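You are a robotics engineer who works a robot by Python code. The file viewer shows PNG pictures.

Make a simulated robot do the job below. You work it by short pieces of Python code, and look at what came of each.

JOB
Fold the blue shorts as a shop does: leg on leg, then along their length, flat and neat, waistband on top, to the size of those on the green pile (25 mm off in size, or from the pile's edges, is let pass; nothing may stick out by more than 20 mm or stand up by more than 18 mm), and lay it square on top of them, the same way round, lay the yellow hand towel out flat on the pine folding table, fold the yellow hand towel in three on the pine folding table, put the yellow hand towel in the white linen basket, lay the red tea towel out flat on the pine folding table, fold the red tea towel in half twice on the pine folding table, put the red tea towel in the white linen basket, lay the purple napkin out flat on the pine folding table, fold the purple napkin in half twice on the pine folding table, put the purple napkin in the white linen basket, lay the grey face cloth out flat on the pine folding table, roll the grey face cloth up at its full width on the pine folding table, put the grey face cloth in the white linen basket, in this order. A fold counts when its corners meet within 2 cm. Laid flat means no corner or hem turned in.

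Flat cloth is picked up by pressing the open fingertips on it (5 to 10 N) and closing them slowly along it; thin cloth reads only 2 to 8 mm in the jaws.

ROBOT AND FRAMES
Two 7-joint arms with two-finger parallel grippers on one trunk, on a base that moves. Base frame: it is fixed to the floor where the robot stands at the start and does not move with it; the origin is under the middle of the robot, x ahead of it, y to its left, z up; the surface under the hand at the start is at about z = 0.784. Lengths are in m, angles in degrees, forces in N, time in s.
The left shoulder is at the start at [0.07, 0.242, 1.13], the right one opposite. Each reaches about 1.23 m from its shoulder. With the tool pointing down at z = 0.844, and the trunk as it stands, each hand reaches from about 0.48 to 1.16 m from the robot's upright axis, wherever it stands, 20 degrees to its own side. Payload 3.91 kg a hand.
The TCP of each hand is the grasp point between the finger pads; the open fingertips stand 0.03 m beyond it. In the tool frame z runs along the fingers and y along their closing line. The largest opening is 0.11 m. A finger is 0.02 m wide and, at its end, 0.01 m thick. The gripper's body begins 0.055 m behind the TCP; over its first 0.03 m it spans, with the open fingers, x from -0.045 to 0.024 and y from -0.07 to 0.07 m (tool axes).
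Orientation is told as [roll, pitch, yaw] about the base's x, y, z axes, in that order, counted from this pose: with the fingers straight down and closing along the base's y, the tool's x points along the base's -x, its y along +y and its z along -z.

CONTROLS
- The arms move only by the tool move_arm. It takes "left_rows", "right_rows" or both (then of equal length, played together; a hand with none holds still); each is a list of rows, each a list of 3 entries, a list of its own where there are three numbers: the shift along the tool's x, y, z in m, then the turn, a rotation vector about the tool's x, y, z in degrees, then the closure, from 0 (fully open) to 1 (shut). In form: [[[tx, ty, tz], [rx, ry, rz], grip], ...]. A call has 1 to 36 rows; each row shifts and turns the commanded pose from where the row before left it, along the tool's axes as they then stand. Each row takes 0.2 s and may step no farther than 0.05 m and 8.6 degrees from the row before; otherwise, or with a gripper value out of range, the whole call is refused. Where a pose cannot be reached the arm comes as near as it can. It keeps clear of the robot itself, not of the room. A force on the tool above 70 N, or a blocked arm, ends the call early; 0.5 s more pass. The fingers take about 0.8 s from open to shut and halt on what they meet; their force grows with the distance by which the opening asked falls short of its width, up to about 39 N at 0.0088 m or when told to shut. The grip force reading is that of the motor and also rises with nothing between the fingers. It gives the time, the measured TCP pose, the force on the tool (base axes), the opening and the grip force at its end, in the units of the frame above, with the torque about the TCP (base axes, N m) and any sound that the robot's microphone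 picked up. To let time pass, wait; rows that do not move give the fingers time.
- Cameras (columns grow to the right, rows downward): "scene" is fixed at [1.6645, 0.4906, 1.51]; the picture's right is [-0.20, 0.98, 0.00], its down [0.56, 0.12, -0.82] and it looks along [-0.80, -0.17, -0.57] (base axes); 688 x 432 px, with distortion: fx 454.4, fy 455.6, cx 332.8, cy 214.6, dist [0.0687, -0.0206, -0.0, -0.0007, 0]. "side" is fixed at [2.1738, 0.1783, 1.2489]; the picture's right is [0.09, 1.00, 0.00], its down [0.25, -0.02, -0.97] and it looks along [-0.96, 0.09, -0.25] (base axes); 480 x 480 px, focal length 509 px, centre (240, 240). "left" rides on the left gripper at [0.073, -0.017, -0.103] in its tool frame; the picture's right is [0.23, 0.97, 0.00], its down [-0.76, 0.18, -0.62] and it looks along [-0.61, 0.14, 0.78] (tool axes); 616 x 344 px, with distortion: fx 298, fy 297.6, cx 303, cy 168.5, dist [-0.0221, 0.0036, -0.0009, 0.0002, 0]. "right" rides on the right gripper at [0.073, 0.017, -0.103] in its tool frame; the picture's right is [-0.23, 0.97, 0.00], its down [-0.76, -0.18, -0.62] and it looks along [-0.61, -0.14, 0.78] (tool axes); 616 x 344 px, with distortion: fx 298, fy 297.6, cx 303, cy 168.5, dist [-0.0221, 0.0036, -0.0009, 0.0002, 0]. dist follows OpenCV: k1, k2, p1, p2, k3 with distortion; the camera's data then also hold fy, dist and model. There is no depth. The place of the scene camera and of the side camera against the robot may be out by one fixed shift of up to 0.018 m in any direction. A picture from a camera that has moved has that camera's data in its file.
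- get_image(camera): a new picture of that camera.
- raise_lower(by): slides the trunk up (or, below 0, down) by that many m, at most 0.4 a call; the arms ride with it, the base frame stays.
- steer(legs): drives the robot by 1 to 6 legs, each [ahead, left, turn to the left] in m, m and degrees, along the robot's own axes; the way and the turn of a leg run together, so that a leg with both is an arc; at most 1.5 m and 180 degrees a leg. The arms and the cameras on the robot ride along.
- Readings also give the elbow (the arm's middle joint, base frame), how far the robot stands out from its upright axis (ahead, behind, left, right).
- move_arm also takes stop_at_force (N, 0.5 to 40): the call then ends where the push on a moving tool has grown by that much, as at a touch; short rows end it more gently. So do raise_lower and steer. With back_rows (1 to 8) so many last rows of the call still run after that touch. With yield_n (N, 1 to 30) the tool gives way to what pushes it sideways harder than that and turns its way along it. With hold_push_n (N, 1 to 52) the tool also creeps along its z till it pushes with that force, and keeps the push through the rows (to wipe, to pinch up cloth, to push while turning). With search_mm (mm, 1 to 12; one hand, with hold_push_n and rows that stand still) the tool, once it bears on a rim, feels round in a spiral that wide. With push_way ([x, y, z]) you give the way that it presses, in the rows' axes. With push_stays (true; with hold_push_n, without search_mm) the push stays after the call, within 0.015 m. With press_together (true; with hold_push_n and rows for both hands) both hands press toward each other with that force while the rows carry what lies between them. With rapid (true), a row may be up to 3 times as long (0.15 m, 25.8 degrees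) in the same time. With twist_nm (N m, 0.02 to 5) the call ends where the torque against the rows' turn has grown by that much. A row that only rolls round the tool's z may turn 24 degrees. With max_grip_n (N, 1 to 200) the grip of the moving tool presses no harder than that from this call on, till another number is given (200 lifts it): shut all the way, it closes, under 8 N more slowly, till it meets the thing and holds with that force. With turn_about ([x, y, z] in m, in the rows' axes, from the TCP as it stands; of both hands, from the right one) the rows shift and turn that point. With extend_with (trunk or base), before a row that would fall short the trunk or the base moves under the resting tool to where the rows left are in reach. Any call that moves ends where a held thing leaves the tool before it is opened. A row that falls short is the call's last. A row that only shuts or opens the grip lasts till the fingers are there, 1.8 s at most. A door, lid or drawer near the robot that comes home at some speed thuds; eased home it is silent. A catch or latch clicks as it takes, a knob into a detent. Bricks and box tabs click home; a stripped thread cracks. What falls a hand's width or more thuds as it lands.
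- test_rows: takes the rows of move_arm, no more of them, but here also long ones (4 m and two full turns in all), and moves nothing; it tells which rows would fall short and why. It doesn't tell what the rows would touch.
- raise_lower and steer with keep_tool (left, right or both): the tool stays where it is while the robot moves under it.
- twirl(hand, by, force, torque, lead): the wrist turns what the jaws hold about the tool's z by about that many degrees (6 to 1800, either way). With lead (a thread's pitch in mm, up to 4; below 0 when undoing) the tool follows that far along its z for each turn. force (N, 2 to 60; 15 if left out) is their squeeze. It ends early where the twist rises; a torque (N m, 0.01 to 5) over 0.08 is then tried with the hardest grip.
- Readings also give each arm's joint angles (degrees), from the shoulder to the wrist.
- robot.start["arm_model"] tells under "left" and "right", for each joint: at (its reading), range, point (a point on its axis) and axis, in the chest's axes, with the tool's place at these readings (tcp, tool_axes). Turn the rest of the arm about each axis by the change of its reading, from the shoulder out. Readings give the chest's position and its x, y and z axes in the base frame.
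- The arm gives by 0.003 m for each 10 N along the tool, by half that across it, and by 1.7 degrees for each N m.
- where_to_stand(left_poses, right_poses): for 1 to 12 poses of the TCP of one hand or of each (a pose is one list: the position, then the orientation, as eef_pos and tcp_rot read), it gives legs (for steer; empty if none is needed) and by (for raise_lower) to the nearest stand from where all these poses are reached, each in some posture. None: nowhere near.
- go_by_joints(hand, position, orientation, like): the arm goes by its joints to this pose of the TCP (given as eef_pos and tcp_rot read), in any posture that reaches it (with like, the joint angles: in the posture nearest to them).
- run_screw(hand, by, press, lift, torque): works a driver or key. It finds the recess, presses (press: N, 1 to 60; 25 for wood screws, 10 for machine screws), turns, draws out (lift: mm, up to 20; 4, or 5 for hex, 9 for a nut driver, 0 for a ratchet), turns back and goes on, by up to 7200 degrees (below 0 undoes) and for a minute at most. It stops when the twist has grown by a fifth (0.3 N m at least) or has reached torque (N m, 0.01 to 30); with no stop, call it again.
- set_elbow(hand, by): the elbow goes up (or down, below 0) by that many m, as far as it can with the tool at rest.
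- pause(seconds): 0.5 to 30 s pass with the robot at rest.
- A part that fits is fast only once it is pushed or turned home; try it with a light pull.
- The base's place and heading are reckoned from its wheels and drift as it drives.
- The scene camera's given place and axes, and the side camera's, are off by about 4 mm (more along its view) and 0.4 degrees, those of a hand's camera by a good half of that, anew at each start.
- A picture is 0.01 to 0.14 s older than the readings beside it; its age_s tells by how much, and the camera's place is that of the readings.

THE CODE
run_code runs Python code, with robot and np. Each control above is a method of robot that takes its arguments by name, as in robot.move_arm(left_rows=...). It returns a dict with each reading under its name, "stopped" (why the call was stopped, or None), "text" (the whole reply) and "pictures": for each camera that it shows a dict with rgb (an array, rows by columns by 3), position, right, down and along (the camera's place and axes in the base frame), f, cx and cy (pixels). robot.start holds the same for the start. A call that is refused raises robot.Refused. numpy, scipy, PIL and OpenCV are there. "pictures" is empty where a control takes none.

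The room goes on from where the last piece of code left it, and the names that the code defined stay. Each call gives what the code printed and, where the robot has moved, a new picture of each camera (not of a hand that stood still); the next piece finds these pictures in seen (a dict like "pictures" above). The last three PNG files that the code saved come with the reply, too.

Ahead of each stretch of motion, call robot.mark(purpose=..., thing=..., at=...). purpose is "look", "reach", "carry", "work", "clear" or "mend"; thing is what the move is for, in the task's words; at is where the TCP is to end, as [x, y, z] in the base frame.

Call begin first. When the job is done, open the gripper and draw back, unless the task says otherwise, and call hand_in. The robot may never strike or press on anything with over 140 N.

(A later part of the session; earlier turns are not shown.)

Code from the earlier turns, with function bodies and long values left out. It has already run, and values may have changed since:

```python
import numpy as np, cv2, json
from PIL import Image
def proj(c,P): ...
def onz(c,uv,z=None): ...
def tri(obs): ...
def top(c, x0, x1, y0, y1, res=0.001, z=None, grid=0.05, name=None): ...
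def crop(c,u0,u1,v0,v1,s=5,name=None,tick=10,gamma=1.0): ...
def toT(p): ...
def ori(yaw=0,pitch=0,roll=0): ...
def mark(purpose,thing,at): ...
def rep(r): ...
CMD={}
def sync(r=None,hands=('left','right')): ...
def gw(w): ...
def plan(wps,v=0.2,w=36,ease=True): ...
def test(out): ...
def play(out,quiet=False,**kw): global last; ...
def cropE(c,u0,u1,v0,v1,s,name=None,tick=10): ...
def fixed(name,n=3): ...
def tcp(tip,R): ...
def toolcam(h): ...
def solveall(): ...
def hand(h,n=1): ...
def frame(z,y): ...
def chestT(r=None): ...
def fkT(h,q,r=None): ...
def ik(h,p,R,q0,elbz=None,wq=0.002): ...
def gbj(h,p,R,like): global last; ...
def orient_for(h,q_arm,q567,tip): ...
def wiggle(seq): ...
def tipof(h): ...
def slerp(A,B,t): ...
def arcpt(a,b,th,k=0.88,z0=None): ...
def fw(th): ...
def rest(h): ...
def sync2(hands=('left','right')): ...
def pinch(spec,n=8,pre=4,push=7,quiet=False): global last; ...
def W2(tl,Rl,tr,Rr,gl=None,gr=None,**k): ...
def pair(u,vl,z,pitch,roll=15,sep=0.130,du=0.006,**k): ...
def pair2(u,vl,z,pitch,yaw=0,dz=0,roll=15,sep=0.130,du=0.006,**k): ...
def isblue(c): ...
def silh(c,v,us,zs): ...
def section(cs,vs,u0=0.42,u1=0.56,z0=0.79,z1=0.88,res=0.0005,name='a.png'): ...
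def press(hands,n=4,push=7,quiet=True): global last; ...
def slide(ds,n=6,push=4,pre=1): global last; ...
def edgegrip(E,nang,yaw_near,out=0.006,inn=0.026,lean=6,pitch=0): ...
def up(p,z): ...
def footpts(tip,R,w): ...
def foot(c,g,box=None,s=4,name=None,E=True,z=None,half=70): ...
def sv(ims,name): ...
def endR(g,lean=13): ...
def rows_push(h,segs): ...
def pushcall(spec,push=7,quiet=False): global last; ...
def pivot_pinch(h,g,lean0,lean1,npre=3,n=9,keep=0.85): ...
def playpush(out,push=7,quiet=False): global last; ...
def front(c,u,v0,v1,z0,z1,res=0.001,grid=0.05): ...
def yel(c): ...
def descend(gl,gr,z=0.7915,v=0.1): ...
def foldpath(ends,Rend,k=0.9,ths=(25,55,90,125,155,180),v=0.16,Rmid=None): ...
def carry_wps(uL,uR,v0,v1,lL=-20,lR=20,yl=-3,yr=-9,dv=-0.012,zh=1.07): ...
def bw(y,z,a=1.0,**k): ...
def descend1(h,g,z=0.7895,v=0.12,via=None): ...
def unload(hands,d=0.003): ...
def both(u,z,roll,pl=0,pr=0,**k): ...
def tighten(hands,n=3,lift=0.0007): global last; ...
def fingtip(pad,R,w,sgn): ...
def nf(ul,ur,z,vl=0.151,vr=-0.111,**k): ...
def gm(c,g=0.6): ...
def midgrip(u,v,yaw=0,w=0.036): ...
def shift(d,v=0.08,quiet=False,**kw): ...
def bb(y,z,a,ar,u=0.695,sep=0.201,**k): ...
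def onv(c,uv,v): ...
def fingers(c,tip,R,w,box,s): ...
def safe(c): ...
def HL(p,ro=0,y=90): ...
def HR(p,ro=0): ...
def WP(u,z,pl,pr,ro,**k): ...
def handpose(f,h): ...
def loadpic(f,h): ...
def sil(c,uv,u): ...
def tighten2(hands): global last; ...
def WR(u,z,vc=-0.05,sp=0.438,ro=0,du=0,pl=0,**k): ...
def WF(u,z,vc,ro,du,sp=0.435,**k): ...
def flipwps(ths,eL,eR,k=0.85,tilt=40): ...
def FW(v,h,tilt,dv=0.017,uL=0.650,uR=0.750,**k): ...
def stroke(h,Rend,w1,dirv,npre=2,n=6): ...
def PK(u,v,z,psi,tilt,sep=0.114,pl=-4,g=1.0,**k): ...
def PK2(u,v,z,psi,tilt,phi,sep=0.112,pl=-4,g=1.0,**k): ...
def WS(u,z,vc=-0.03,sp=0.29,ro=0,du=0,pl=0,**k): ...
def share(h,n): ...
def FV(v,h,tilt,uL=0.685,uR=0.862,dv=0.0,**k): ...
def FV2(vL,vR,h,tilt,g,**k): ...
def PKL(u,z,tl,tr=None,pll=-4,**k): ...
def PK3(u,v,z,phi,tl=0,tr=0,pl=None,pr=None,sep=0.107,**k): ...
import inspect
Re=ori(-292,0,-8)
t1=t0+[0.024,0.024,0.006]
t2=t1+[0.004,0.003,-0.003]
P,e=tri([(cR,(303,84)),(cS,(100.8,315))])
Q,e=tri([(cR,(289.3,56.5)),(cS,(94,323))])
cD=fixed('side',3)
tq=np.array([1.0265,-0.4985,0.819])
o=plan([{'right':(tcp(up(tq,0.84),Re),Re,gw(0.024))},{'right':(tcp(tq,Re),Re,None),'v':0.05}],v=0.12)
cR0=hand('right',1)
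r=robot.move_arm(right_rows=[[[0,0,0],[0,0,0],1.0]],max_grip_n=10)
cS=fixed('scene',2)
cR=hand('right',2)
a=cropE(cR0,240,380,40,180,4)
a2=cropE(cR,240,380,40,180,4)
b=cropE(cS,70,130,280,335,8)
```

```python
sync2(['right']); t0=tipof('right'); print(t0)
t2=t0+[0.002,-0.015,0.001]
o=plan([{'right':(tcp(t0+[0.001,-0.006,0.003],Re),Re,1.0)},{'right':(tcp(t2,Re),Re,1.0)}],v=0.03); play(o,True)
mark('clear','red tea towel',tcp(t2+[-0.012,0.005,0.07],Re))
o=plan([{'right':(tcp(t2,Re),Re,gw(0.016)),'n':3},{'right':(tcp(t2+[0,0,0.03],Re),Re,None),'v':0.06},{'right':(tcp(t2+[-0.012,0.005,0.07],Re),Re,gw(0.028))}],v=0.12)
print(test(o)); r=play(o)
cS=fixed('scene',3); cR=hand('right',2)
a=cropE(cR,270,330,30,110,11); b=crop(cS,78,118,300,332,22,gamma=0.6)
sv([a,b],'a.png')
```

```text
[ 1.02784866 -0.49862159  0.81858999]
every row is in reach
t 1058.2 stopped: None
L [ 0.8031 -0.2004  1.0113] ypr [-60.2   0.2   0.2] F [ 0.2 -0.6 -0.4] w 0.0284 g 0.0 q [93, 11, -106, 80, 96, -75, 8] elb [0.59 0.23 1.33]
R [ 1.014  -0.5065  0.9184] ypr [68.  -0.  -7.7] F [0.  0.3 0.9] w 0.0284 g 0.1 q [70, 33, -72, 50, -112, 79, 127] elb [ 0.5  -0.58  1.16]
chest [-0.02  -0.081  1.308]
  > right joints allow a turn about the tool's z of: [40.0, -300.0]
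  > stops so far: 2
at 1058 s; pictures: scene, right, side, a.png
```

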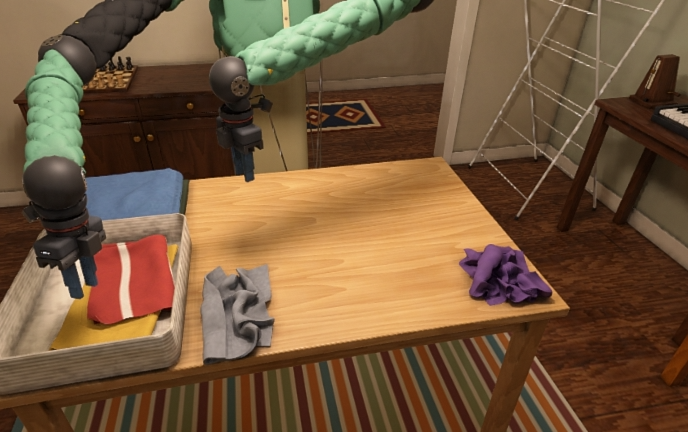

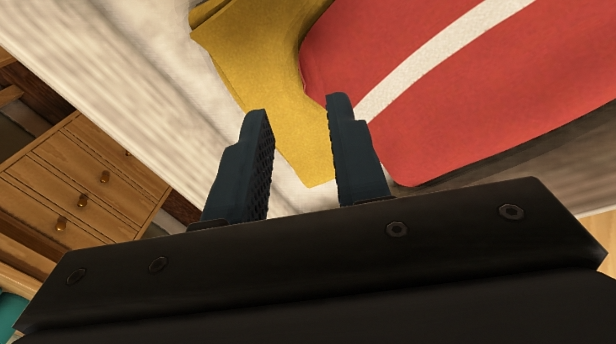

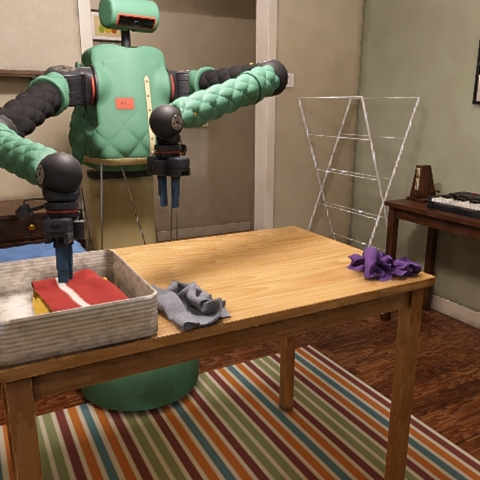

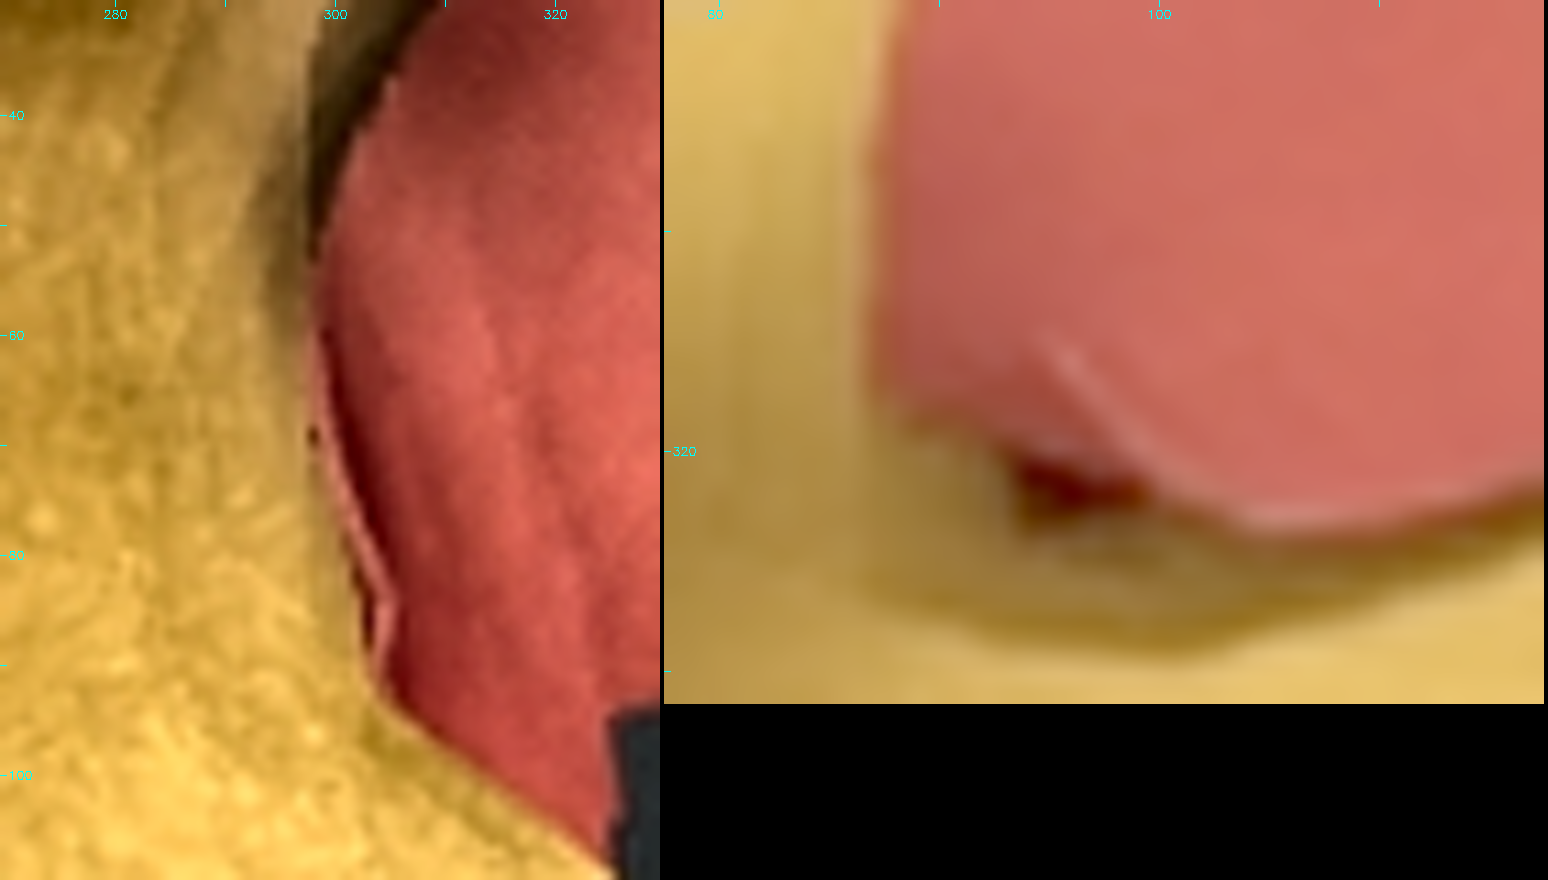

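```python
P,e=tri([(cR,(305,84.5)),(cS,(94.7,315))]); print(P.round(4),e)
Q,e=tri([(cR,(298,69)),(cS,(93.7,323))]); print(Q.round(4),e)
print(np.linalg.norm(P-Q),np.linalg.norm((P-Q)[:2]))
cS=fixed('scene',8); cD=fixed('side',8)
d=crop(cS,450,560,235,315,13,'a.png',gamma=0.65)
d=crop(cD,340,430,235,290,14,'b.png',gamma=0.65)
top(cS,0.85,1.15,0.2,0.5,res=0.0004,z=0.80,name='c.png')
```

```text
[ 1.0254 -0.503   0.831 ] [[0.1, 0.1], [0.0, 0.0]]
[ 1.029  -0.5093  0.8134] [[0.9, 0.5], [-0.4, 0.2]]
0.01905300928736049 0.007261050716633611
at 1058 s; pictures: a.png, b.png, c.png
```

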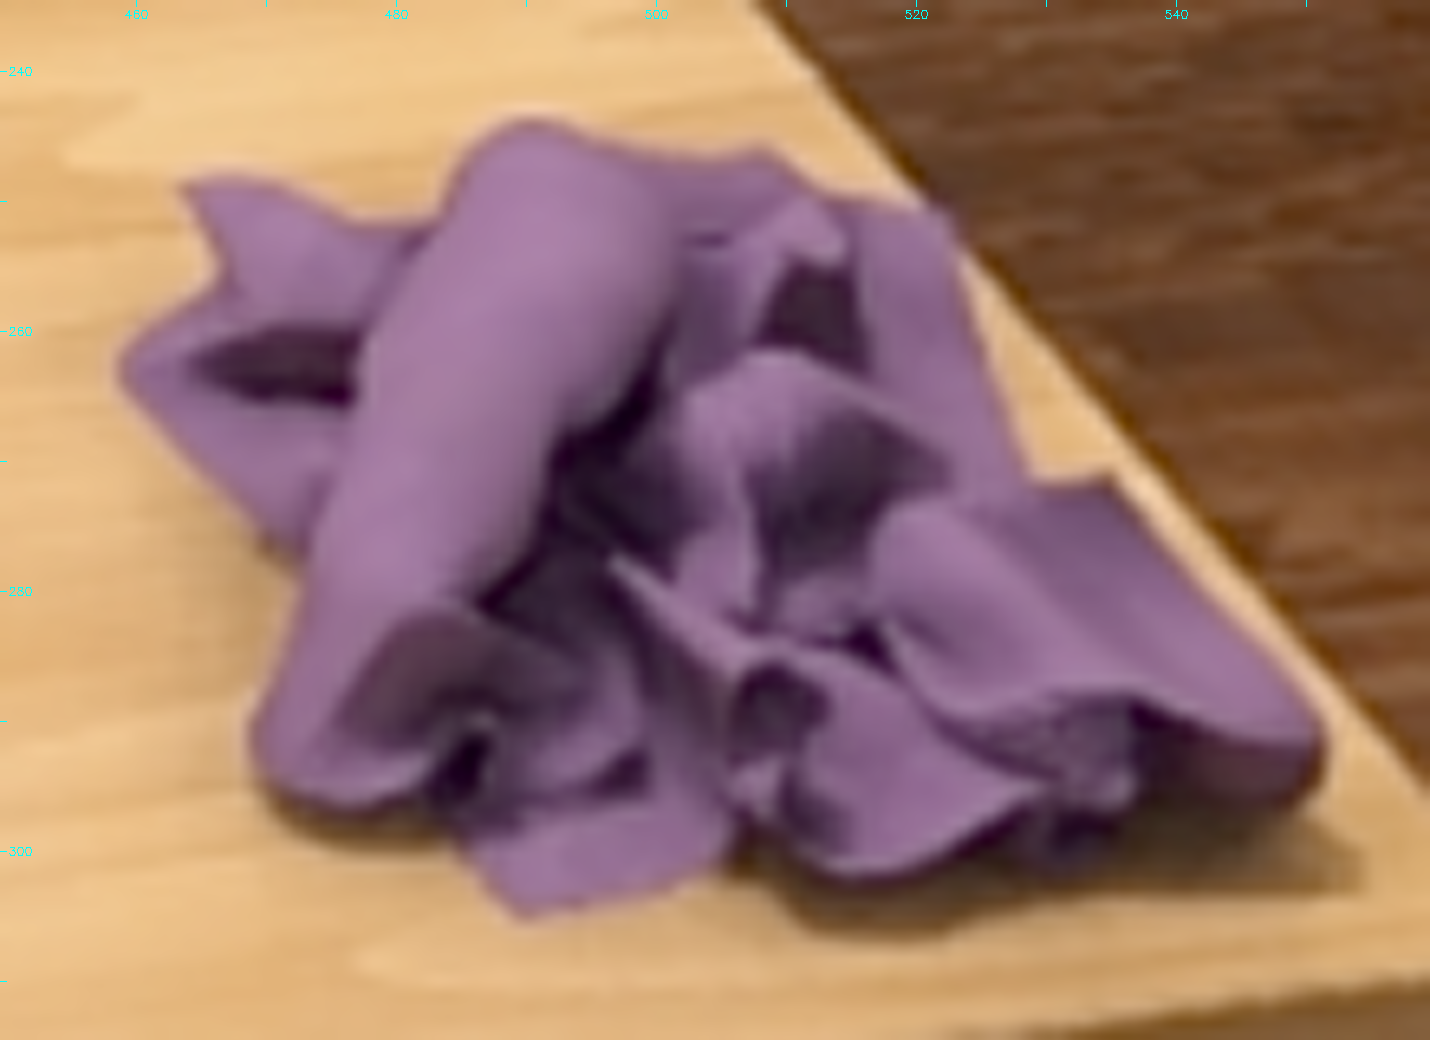

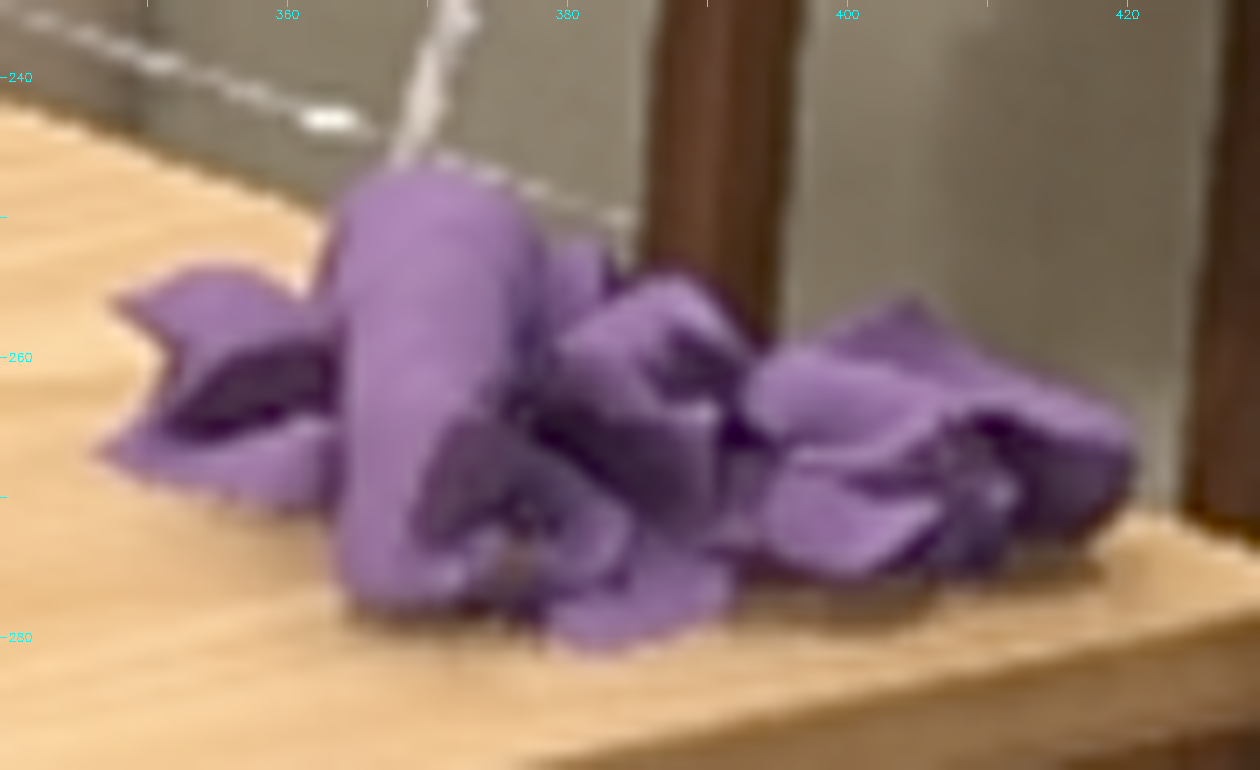

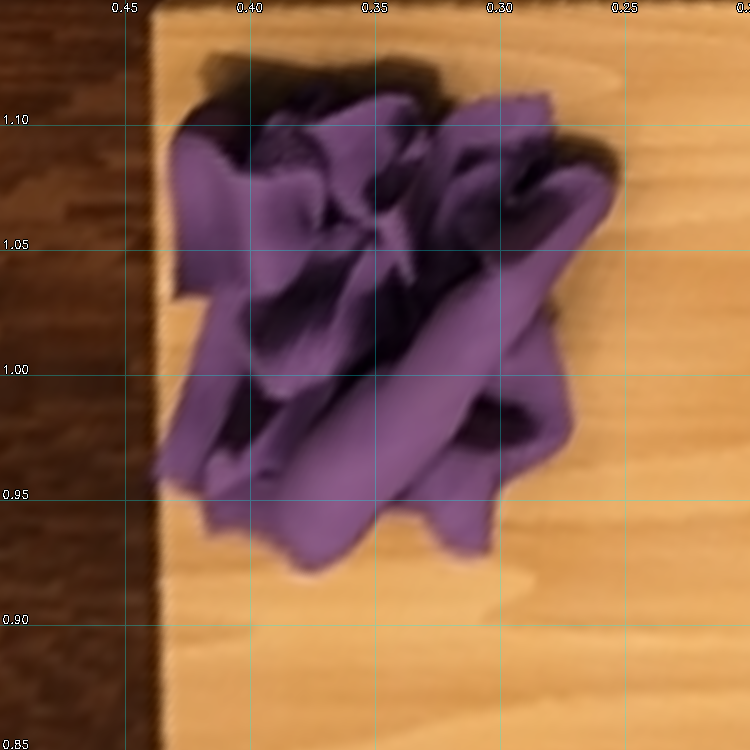

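```python
for a,b in [((463.5,249),(347.5,256)),((535,271),(404.5,255.5)),((458.5,263),(346.3,266.7)),((490,305),(380,281)),((530,295),(406.5,270.5)),((490,244),(370,246.5)),((496.5,278),(385,265))]:
    P,e=tri([(cS,a),(cD,b)]); print(a,P.round(3),e)
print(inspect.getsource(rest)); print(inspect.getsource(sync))
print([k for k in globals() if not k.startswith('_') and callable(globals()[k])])
```

```text
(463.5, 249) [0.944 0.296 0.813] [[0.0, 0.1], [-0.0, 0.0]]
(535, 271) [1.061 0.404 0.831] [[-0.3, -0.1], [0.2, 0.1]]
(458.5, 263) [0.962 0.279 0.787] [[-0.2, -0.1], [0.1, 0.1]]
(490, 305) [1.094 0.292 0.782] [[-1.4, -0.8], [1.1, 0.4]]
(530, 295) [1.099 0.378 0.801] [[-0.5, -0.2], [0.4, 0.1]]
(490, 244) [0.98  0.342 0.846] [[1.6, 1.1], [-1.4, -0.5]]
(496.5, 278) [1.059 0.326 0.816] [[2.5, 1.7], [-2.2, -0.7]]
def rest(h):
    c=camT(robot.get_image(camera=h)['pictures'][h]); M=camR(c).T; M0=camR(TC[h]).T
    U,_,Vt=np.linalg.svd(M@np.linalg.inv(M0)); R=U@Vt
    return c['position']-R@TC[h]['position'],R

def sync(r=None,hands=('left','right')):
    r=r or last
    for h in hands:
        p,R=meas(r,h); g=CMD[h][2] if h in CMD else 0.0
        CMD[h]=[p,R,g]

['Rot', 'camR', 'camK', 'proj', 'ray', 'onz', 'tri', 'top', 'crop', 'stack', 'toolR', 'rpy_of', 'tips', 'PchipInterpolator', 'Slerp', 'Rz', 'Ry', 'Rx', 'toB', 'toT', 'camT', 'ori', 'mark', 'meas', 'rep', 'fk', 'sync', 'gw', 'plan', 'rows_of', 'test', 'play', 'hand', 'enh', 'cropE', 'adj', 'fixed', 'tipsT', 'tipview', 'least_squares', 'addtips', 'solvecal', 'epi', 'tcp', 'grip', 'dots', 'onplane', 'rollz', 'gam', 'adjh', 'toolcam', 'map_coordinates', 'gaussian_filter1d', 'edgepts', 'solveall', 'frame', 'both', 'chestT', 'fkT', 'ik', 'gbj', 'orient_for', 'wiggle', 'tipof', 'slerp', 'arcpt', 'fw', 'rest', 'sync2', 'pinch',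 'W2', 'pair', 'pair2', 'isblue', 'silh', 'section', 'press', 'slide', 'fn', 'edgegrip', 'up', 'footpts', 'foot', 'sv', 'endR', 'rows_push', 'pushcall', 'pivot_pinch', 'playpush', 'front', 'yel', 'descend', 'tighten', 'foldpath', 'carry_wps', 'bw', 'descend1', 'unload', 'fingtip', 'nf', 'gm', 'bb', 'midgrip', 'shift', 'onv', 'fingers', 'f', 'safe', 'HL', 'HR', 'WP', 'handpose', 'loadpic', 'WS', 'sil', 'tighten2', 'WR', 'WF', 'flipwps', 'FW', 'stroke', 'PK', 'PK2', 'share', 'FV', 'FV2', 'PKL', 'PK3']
at 1058 s; pictures: none, as the robot has not moved
```

```python
sync2()
RL=ori(-50,0,22); tL=np.array([0.905,0.275,0.885])
mark('reach','purple napkin corner',tcp([0.944,0.296,0.81],RL))
o=plan([W2([0.83,-0.03,0.98],ori(-57,0,5),[0.98,-0.47,0.97],ori(-275,0,-4),gw(0.03),gw(0.03)),
        W2([0.87,0.16,0.95],ori(-53,0,14),[0.90,-0.36,1.0],ori(-240,0,0)),
        W2(tL,RL,[0.82,-0.25,1.0],ori(-200,0,0),gw(0.034),gw(0.033))],v=0.25)
print(test(o)); r=play(o)
cL=hand('left',3); Image.fromarray(crop(cL,100,616,0,300,3,gamma=0.7,tick=20)).save('a.png')
print(proj(cL,[0.944,0.296,0.813]))
```

```text
every row is in reach
t 1062.7 stopped: None
L [0.8956 0.2676 0.9117] ypr [-50.   -0.1  21.9] F [-0.2  0.1  0.2] w 0.0344 g 0.0 q [92, 40, -119, 84, 71, -62, 3] elb [0.49 0.49 1.31]
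R [ 0.8189 -0.2475  1.0294] ypr [160.    0.2   0.6] F [ 0.5  0.4 -0.9] w 0.0326 g 0.1 q [74, 38, -77, 92, -103, 94, 72] elb [ 0.49 -0.62  1.19]
chest [-0.02  -0.076  1.309]
  > left joints allow a turn about the tool's z of: [180.0, -170.0]
  > right joints allow a turn about the tool's z of: [100.0, -240.0]
  > stops so far: 2
  ! off right [-0.0011  0.0025 -0.0006] 0.6
[316.51027022  82.07932178]
at 1063 s; pictures: scene, right, left, side, a.png
```

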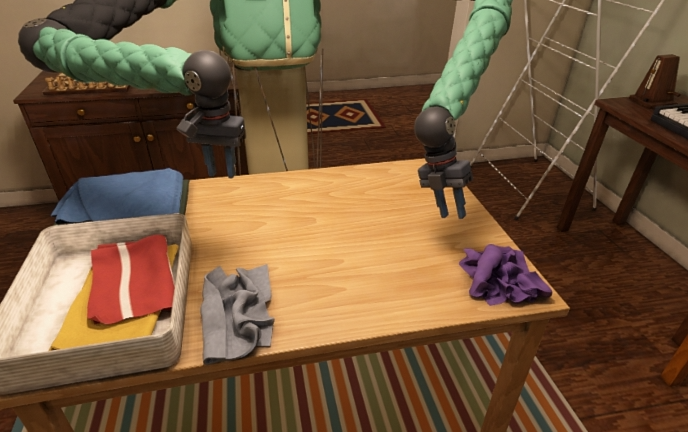

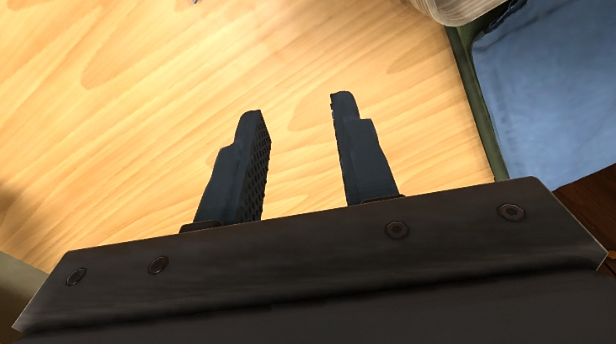

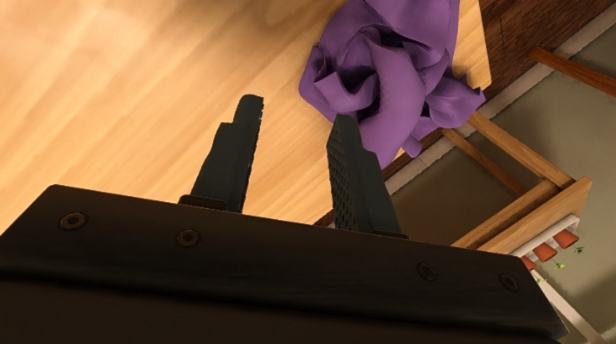

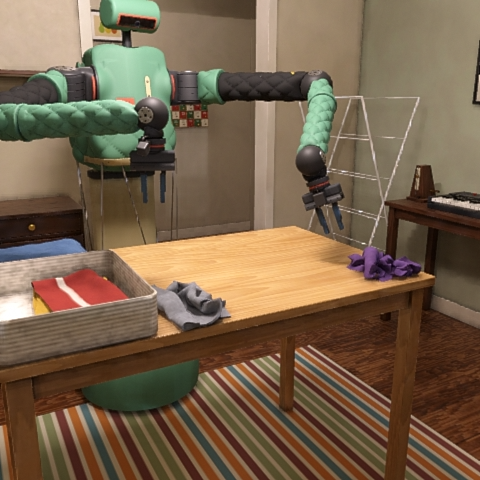

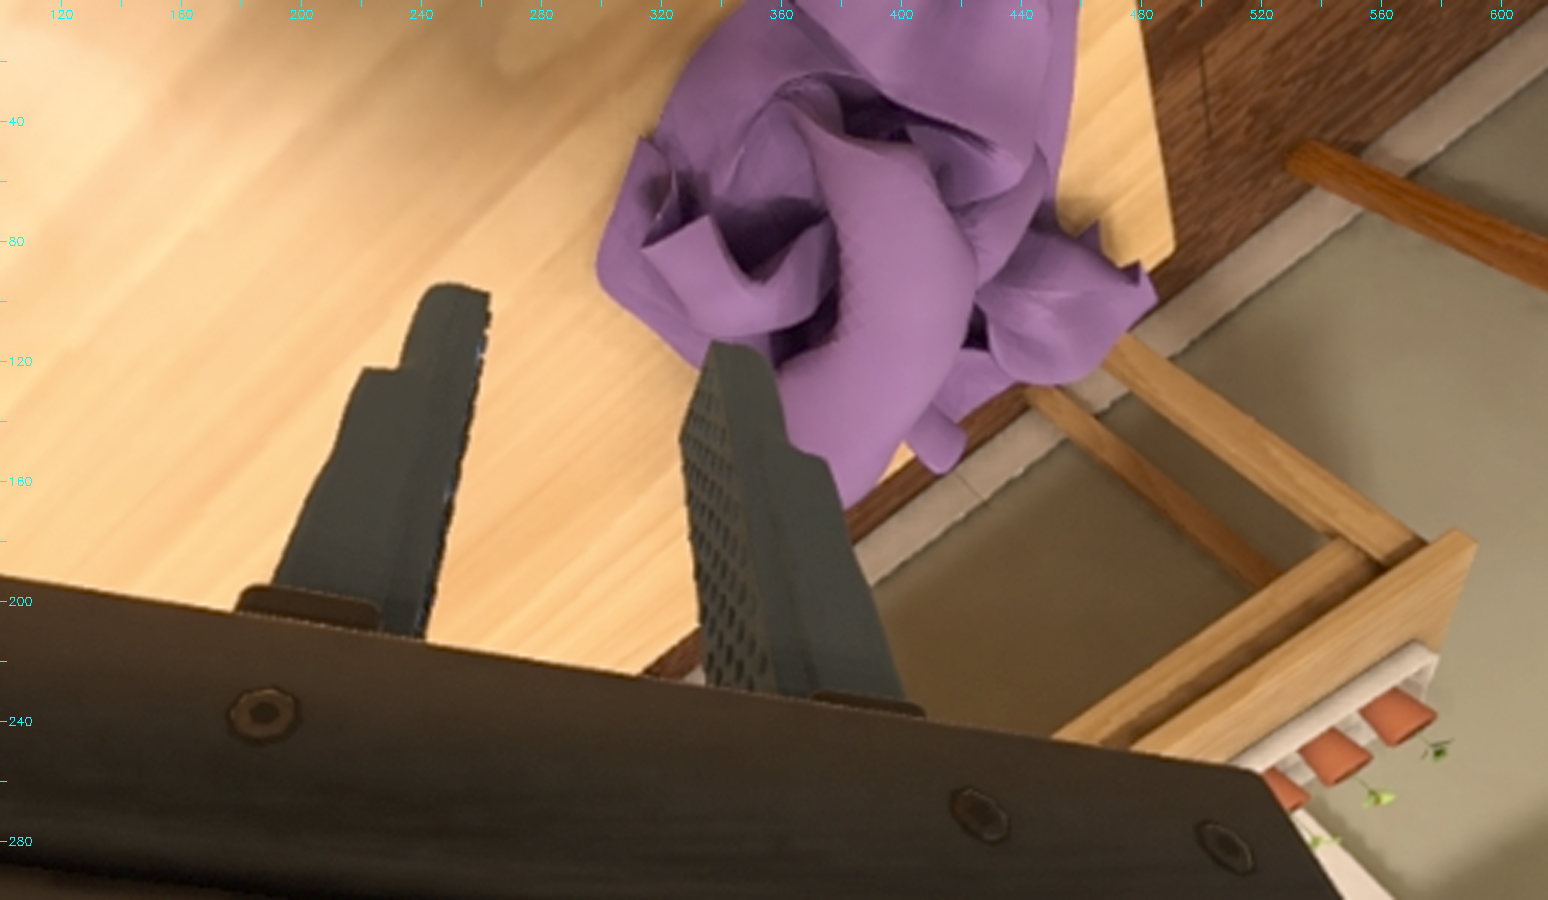

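```python
cS=fixed('scene',5)
a=cropE(cL,285,400,15,130,10,'a.png')
P,e=tri([(cL,(314,82)),(cS,(463.5,249)),(cD,(347.5,256))]); print(P.round(4),e)
for px in [(313,45),(335,72),(350,94),(340,112),(298,88),(324,57)]:
    print(px,[ (z,onz(cL,[px],z).round(3)[:2].tolist(),proj(cS,onz(cL,[px],z)).round(0).tolist()) for z in (0.786,0.80,0.815,0.83)])
crop(cS,450,510,235,285,20,'b.png',gamma=0.65)
```

```text
[0.9436 0.2955 0.8124] [[1.5, -0.2], [-0.2, 0.0], [-0.2, 0.1]]
(313, 45) [(0.786, [0.935, 0.312], [467.0, 255.0]), (0.8, [0.927, 0.311], [466.0, 248.0]), (0.815, [0.918, 0.309], [465.0, 241.0]), (0.83, [0.909, 0.308], [463.0, 234.0])]
(335, 72) [(0.786, [0.968, 0.314], [473.0, 263.0]), (0.8, [0.958, 0.313], [472.0, 256.0]), (0.815, [0.947, 0.311], [470.0, 248.0]), (0.83, [0.936, 0.31], [469.0, 241.0])]
(350, 94) [(0.786, [0.999, 0.314], [479.0, 272.0]), (0.8, [0.986, 0.312], [477.0, 264.0]), (0.815, [0.973, 0.311], [475.0, 255.0]), (0.83, [0.96, 0.309], [473.0, 247.0])]
(340, 112) [(0.786, [1.008, 0.296], [473.0, 276.0]), (0.8, [0.995, 0.296], [472.0, 267.0]), (0.815, [0.981, 0.296], [470.0, 258.0]), (0.83, [0.967, 0.295], [469.0, 250.0])]
(298, 88) [(0.786, [0.955, 0.282], [458.0, 261.0]), (0.8, [0.946, 0.282], [458.0, 254.0]), (0.815, [0.936, 0.283], [457.0, 247.0]), (0.83, [0.925, 0.284], [457.0, 239.0])]
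(324, 57) [(0.786, [0.95, 0.314], [470.0, 258.0]), (0.8, [0.941, 0.312], [469.0, 252.0]), (0.815, [0.931, 0.311], [467.0, 244.0]), (0.83, [0.921, 0.309], [466.0, 237.0])]
at 1063 s; pictures: a.png, b.png
```

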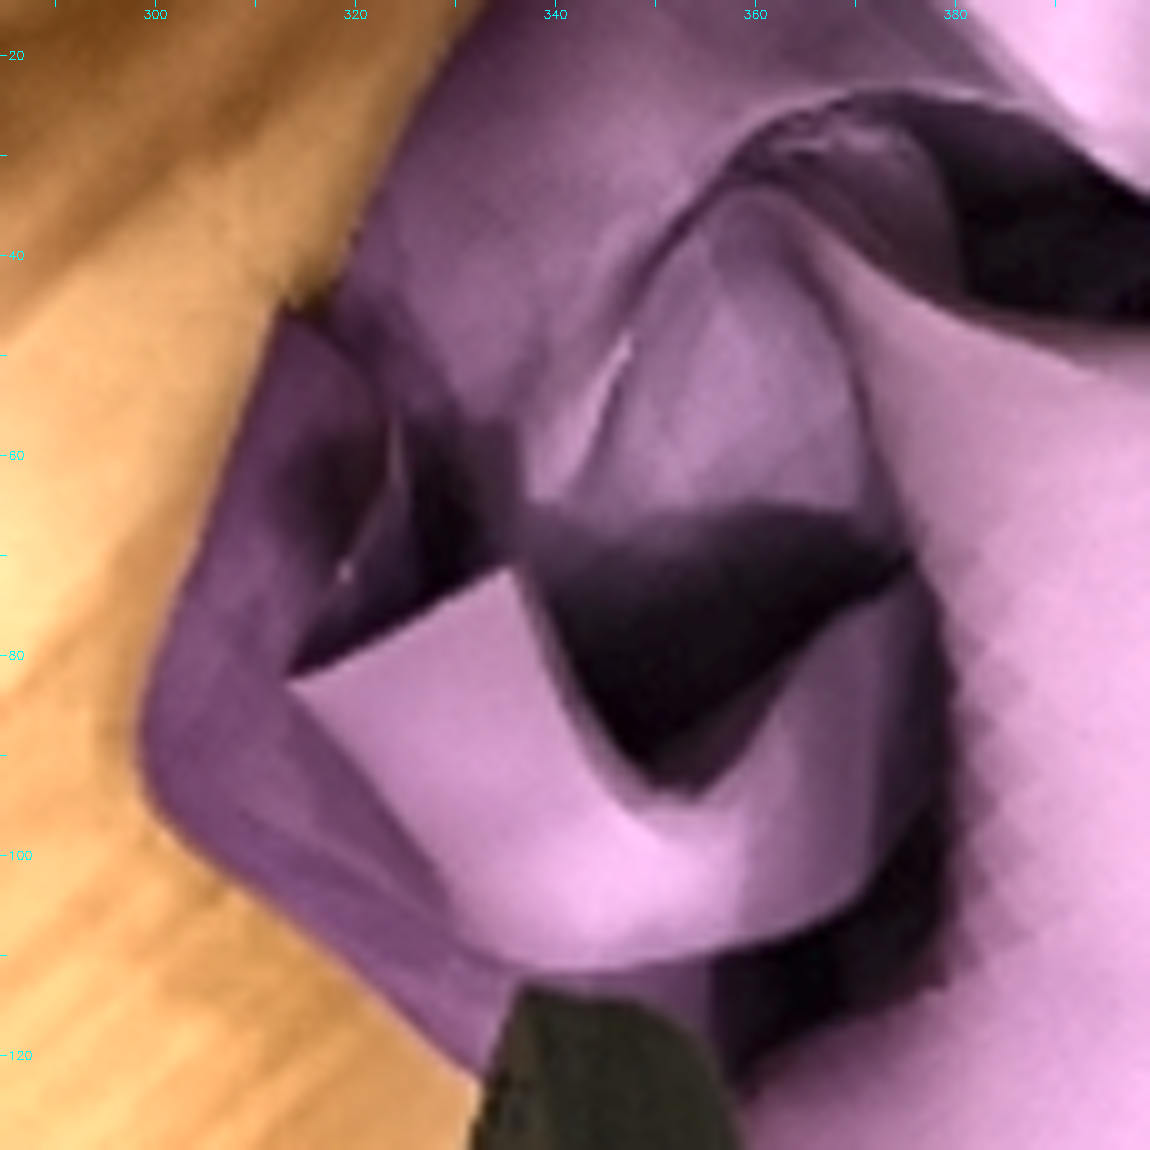

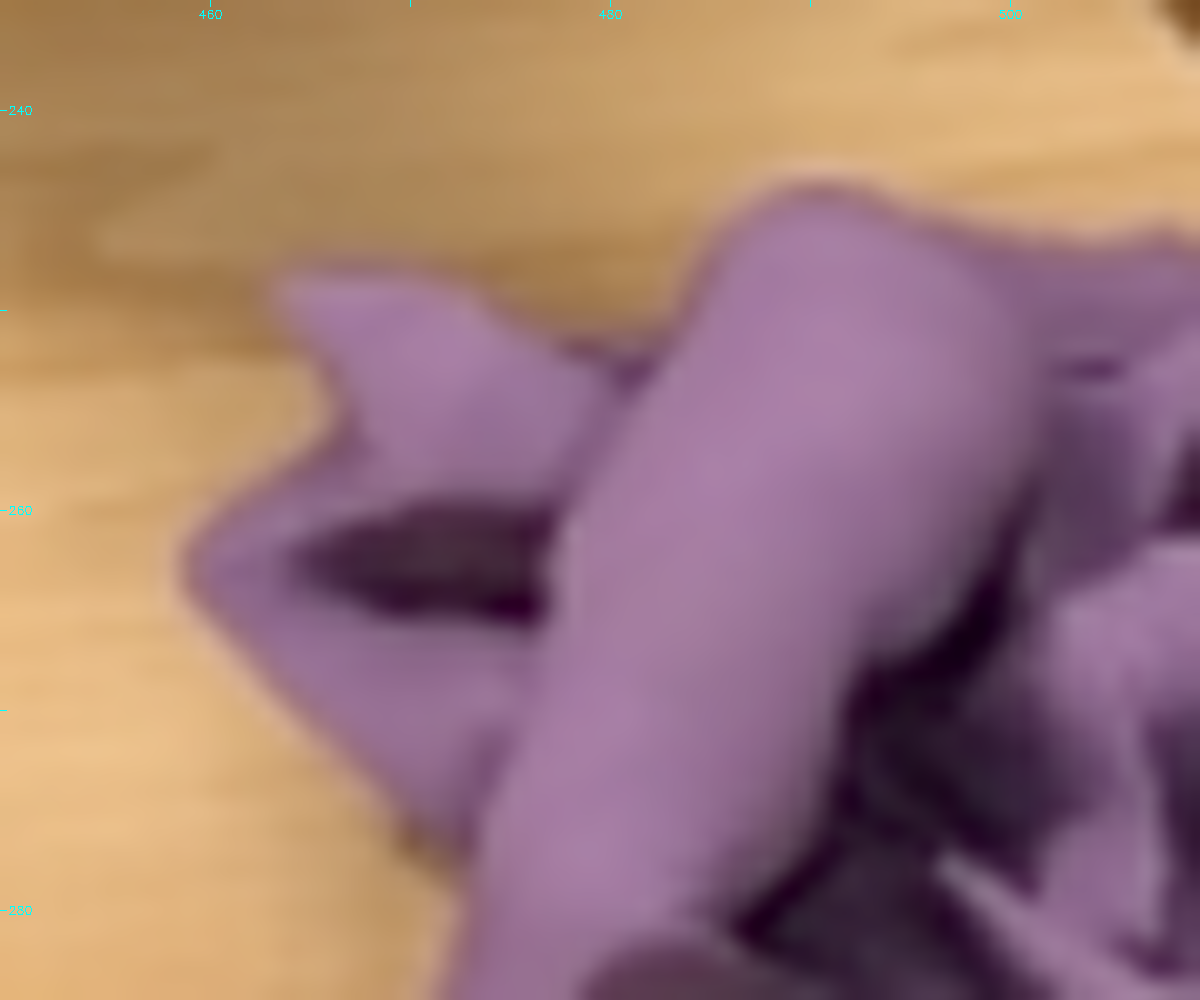

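```python
RA=ori(-75,0,50); ax=RA[:,2]; print(ax)
tA=np.array([0.959,0.3025,0.8075]); hd=np.array([ax[0],ax[1],0]); hd/=np.linalg.norm(hd)
mark('reach','purple napkin corner',tcp(tA,RA))
o=plan([{'left':(tcp(tA-0.045*hd+[0,0,0.018],RA),RA,gw(0.028))},{'left':(tcp(tA-0.02*hd+[0,0,0.002],RA),RA,None),'v':0.08},{'left':(tcp(tA,RA),RA,None),'v':0.05}],v=0.15)
print(test(o)); r=play(o)
cL=hand('left',2); cS=fixed('scene',2); cD=fixed('side',2)
sv([cropE(cL,230,400,40,210,4),crop(cS,435,505,220,285,9,gamma=0.65)],'a.png'); crop(cD,315,385,225,285,12,'b.png',gamma=0.65)
```

```text
[ 0.73994211  0.19826689 -0.64278761]
every row is in reach
t 1065.3 stopped: None
L [0.9338 0.2962 0.8262] ypr [-74.7  -0.3  50. ] F [ 0.1 -0.6  0.2] w 0.028 g 0.1 q [85, 41, -125, 82, 23, -44, 16] elb [0.48 0.5  1.25]
R [ 0.8187 -0.2485  1.0302] ypr [160.1   0.2   0.6] F [-0.6  0.4 -0.4] w 0.0326 g 0.1 q [74, 38, -77, 92, -103, 94, 72] elb [ 0.49 -0.62  1.19]
chest [-0.02  -0.076  1.309]
  > left joints allow a turn about the tool's z of: [200.0, -270.0]
  > stops so far: 2
  ! off left [-0.003  -0.0003 -0.0006] 0.4
at 1065 s; pictures: scene, left, side, a.png, b.png
```

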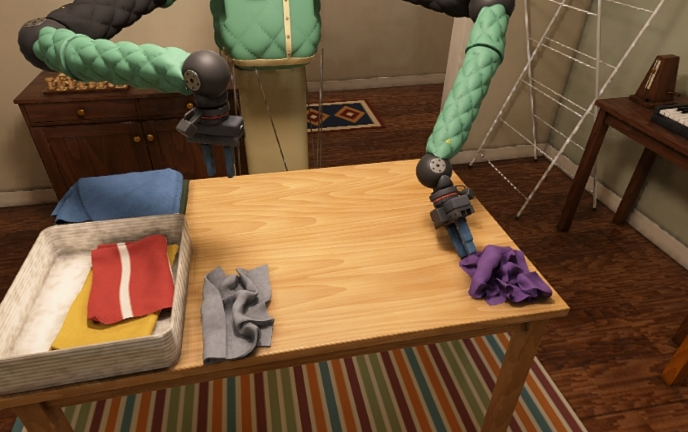

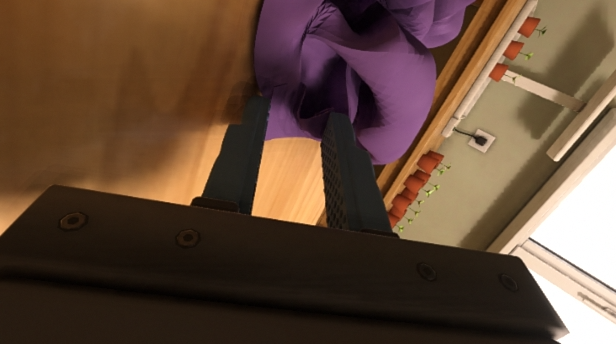

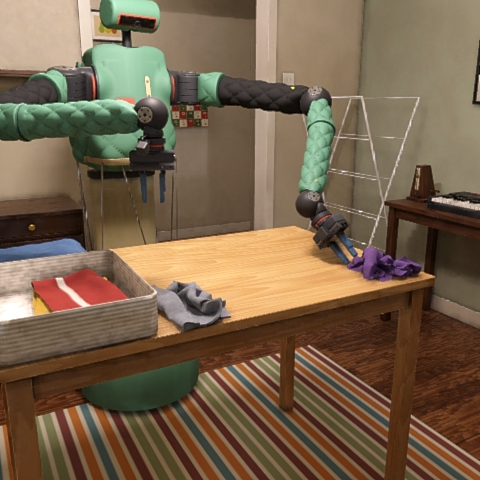

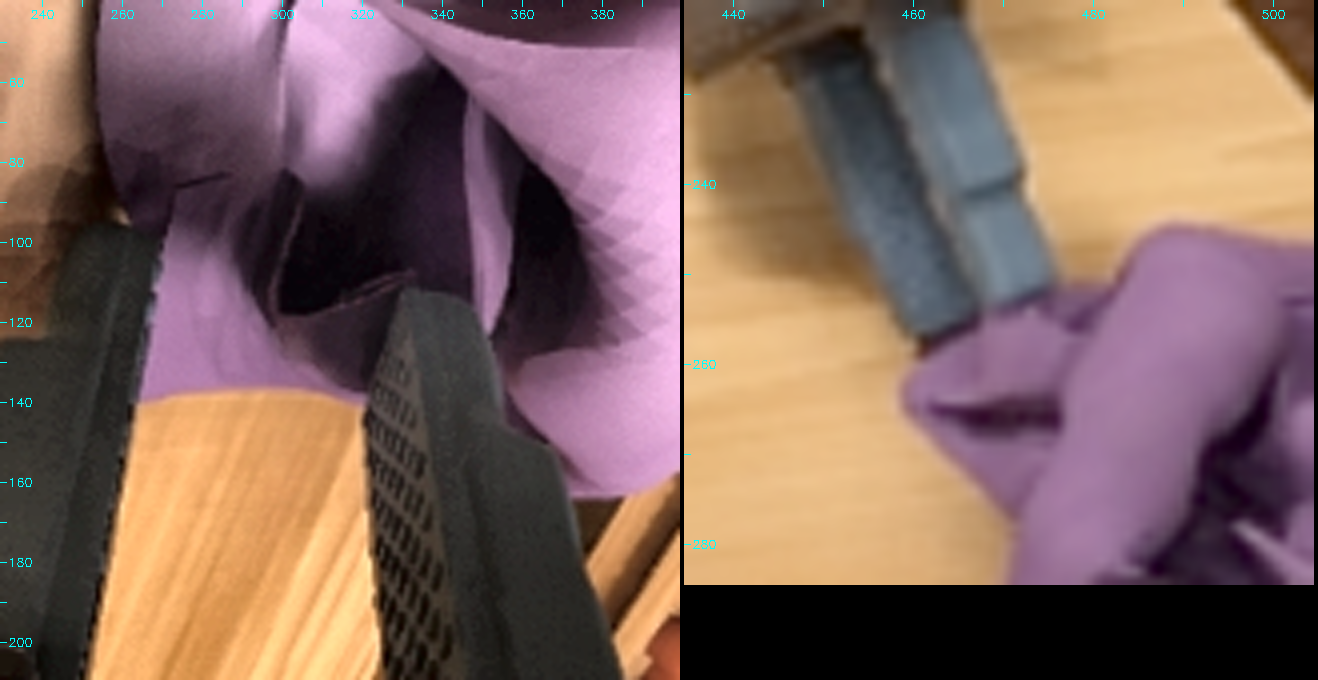

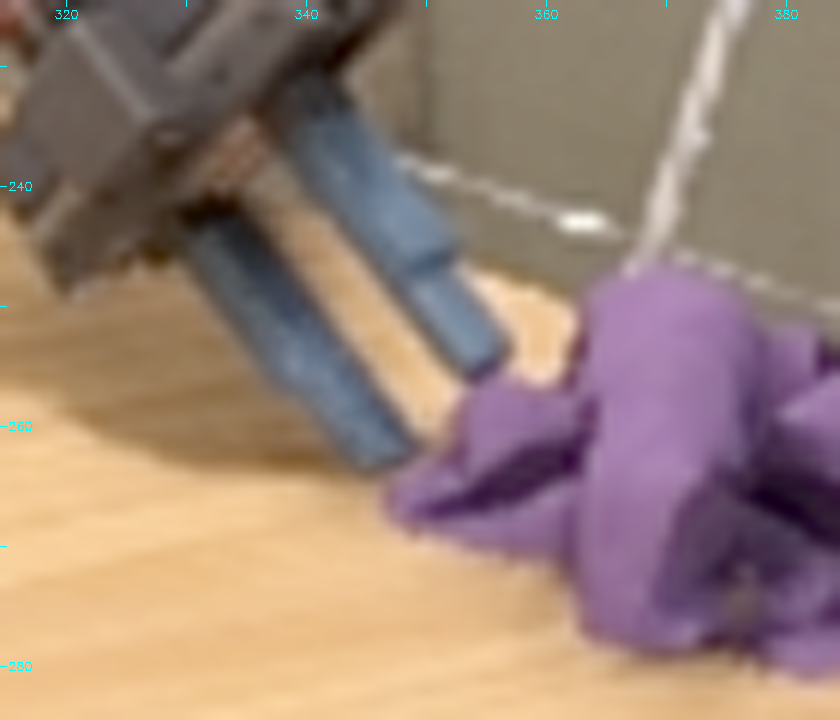

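```python
sync2(['left']); p,R,_=CMD['left']; print(tipof('left'))
cL=hand('left',4)
def toolxyz(P,h='left'):
    p,R,_=CMD[h]; return (R.T@(np.asarray(P)-p)).round(4)
for px in [(299,118),(332,108),(304,88),(285,83),(320,137),(272,87)]:
    print(px,[ (z,onz(cL,[px],z).round(3)[:2].tolist(),toolxyz(onz(cL,[px],z)).tolist(),proj(cS,onz(cL,[px],z)).round(0).tolist(),proj(cD,onz(cL,[px],z)).round(0).tolist()) for z in (0.795,0.803,0.811)])
crop(cL,245,365,60,160,11,'a.png',gamma=0.5)
```

```text
[0.95480004 0.30182613 0.80675921]
(299, 118) [(0.795, [0.976, 0.297], [-0.0101, 0.0034, 0.0524], [468.0, 263.0], [355.0, 265.0]), (0.803, [0.962, 0.301], [-0.0023, 0.0018, 0.038], [468.0, 257.0], [353.0, 261.0]), (0.811, [0.949, 0.306], [0.0056, 0.0002, 0.0236], [468.0, 250.0], [351.0, 257.0])]
(332, 108) [(0.795, [1.011, 0.304], [-0.0125, 0.0263, 0.0797], [478.0, 273.0], [365.0, 268.0]), (0.803, [0.994, 0.308], [-0.0044, 0.0226, 0.0628], [477.0, 265.0], [362.0, 263.0]), (0.811, [0.977, 0.312], [0.0037, 0.0189, 0.0458], [476.0, 258.0], [359.0, 259.0])]
(304, 88) [(0.795, [0.968, 0.315], [0.0095, 0.0017, 0.0502], [474.0, 260.0], [358.0, 263.0]), (0.803, [0.955, 0.318], [0.0155, 0.0002, 0.036], [474.0, 254.0], [356.0, 259.0]), (0.811, [0.942, 0.321], [0.0216, -0.0012, 0.0218], [473.0, 248.0], [354.0, 255.0])]
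(285, 83) [(0.795, [0.95, 0.317], [0.0154, -0.0093, 0.0371], [472.0, 255.0], [354.0, 261.0]), (0.803, [0.939, 0.319], [0.0209, -0.0097, 0.0241], [471.0, 250.0], [352.0, 258.0]), (0.811, [0.928, 0.322], [0.0264, -0.0101, 0.0111], [471.0, 244.0], [351.0, 254.0])]
(320, 137) [(0.795, [1.014, 0.281], [-0.0351, 0.0241, 0.0772], [469.0, 275.0], [359.0, 269.0]), (0.803, [0.997, 0.287], [-0.025, 0.0205, 0.0605], [469.0, 267.0], [357.0, 264.0]), (0.811, [0.979, 0.293], [-0.0148, 0.017, 0.0438], [469.0, 259.0], [355.0, 260.0])]
(272, 87) [(0.795, [0.942, 0.314], [0.015, -0.015, 0.0302], [469.0, 253.0], [351.0, 261.0]), (0.803, [0.931, 0.317], [0.0205, -0.0149, 0.0179], [469.0, 248.0], [350.0, 257.0]), (0.811, [0.921, 0.32], [0.026, -0.0148, 0.0055], [469.0, 243.0], [349.0, 254.0])]
at 1065 s; pictures: a.png
```

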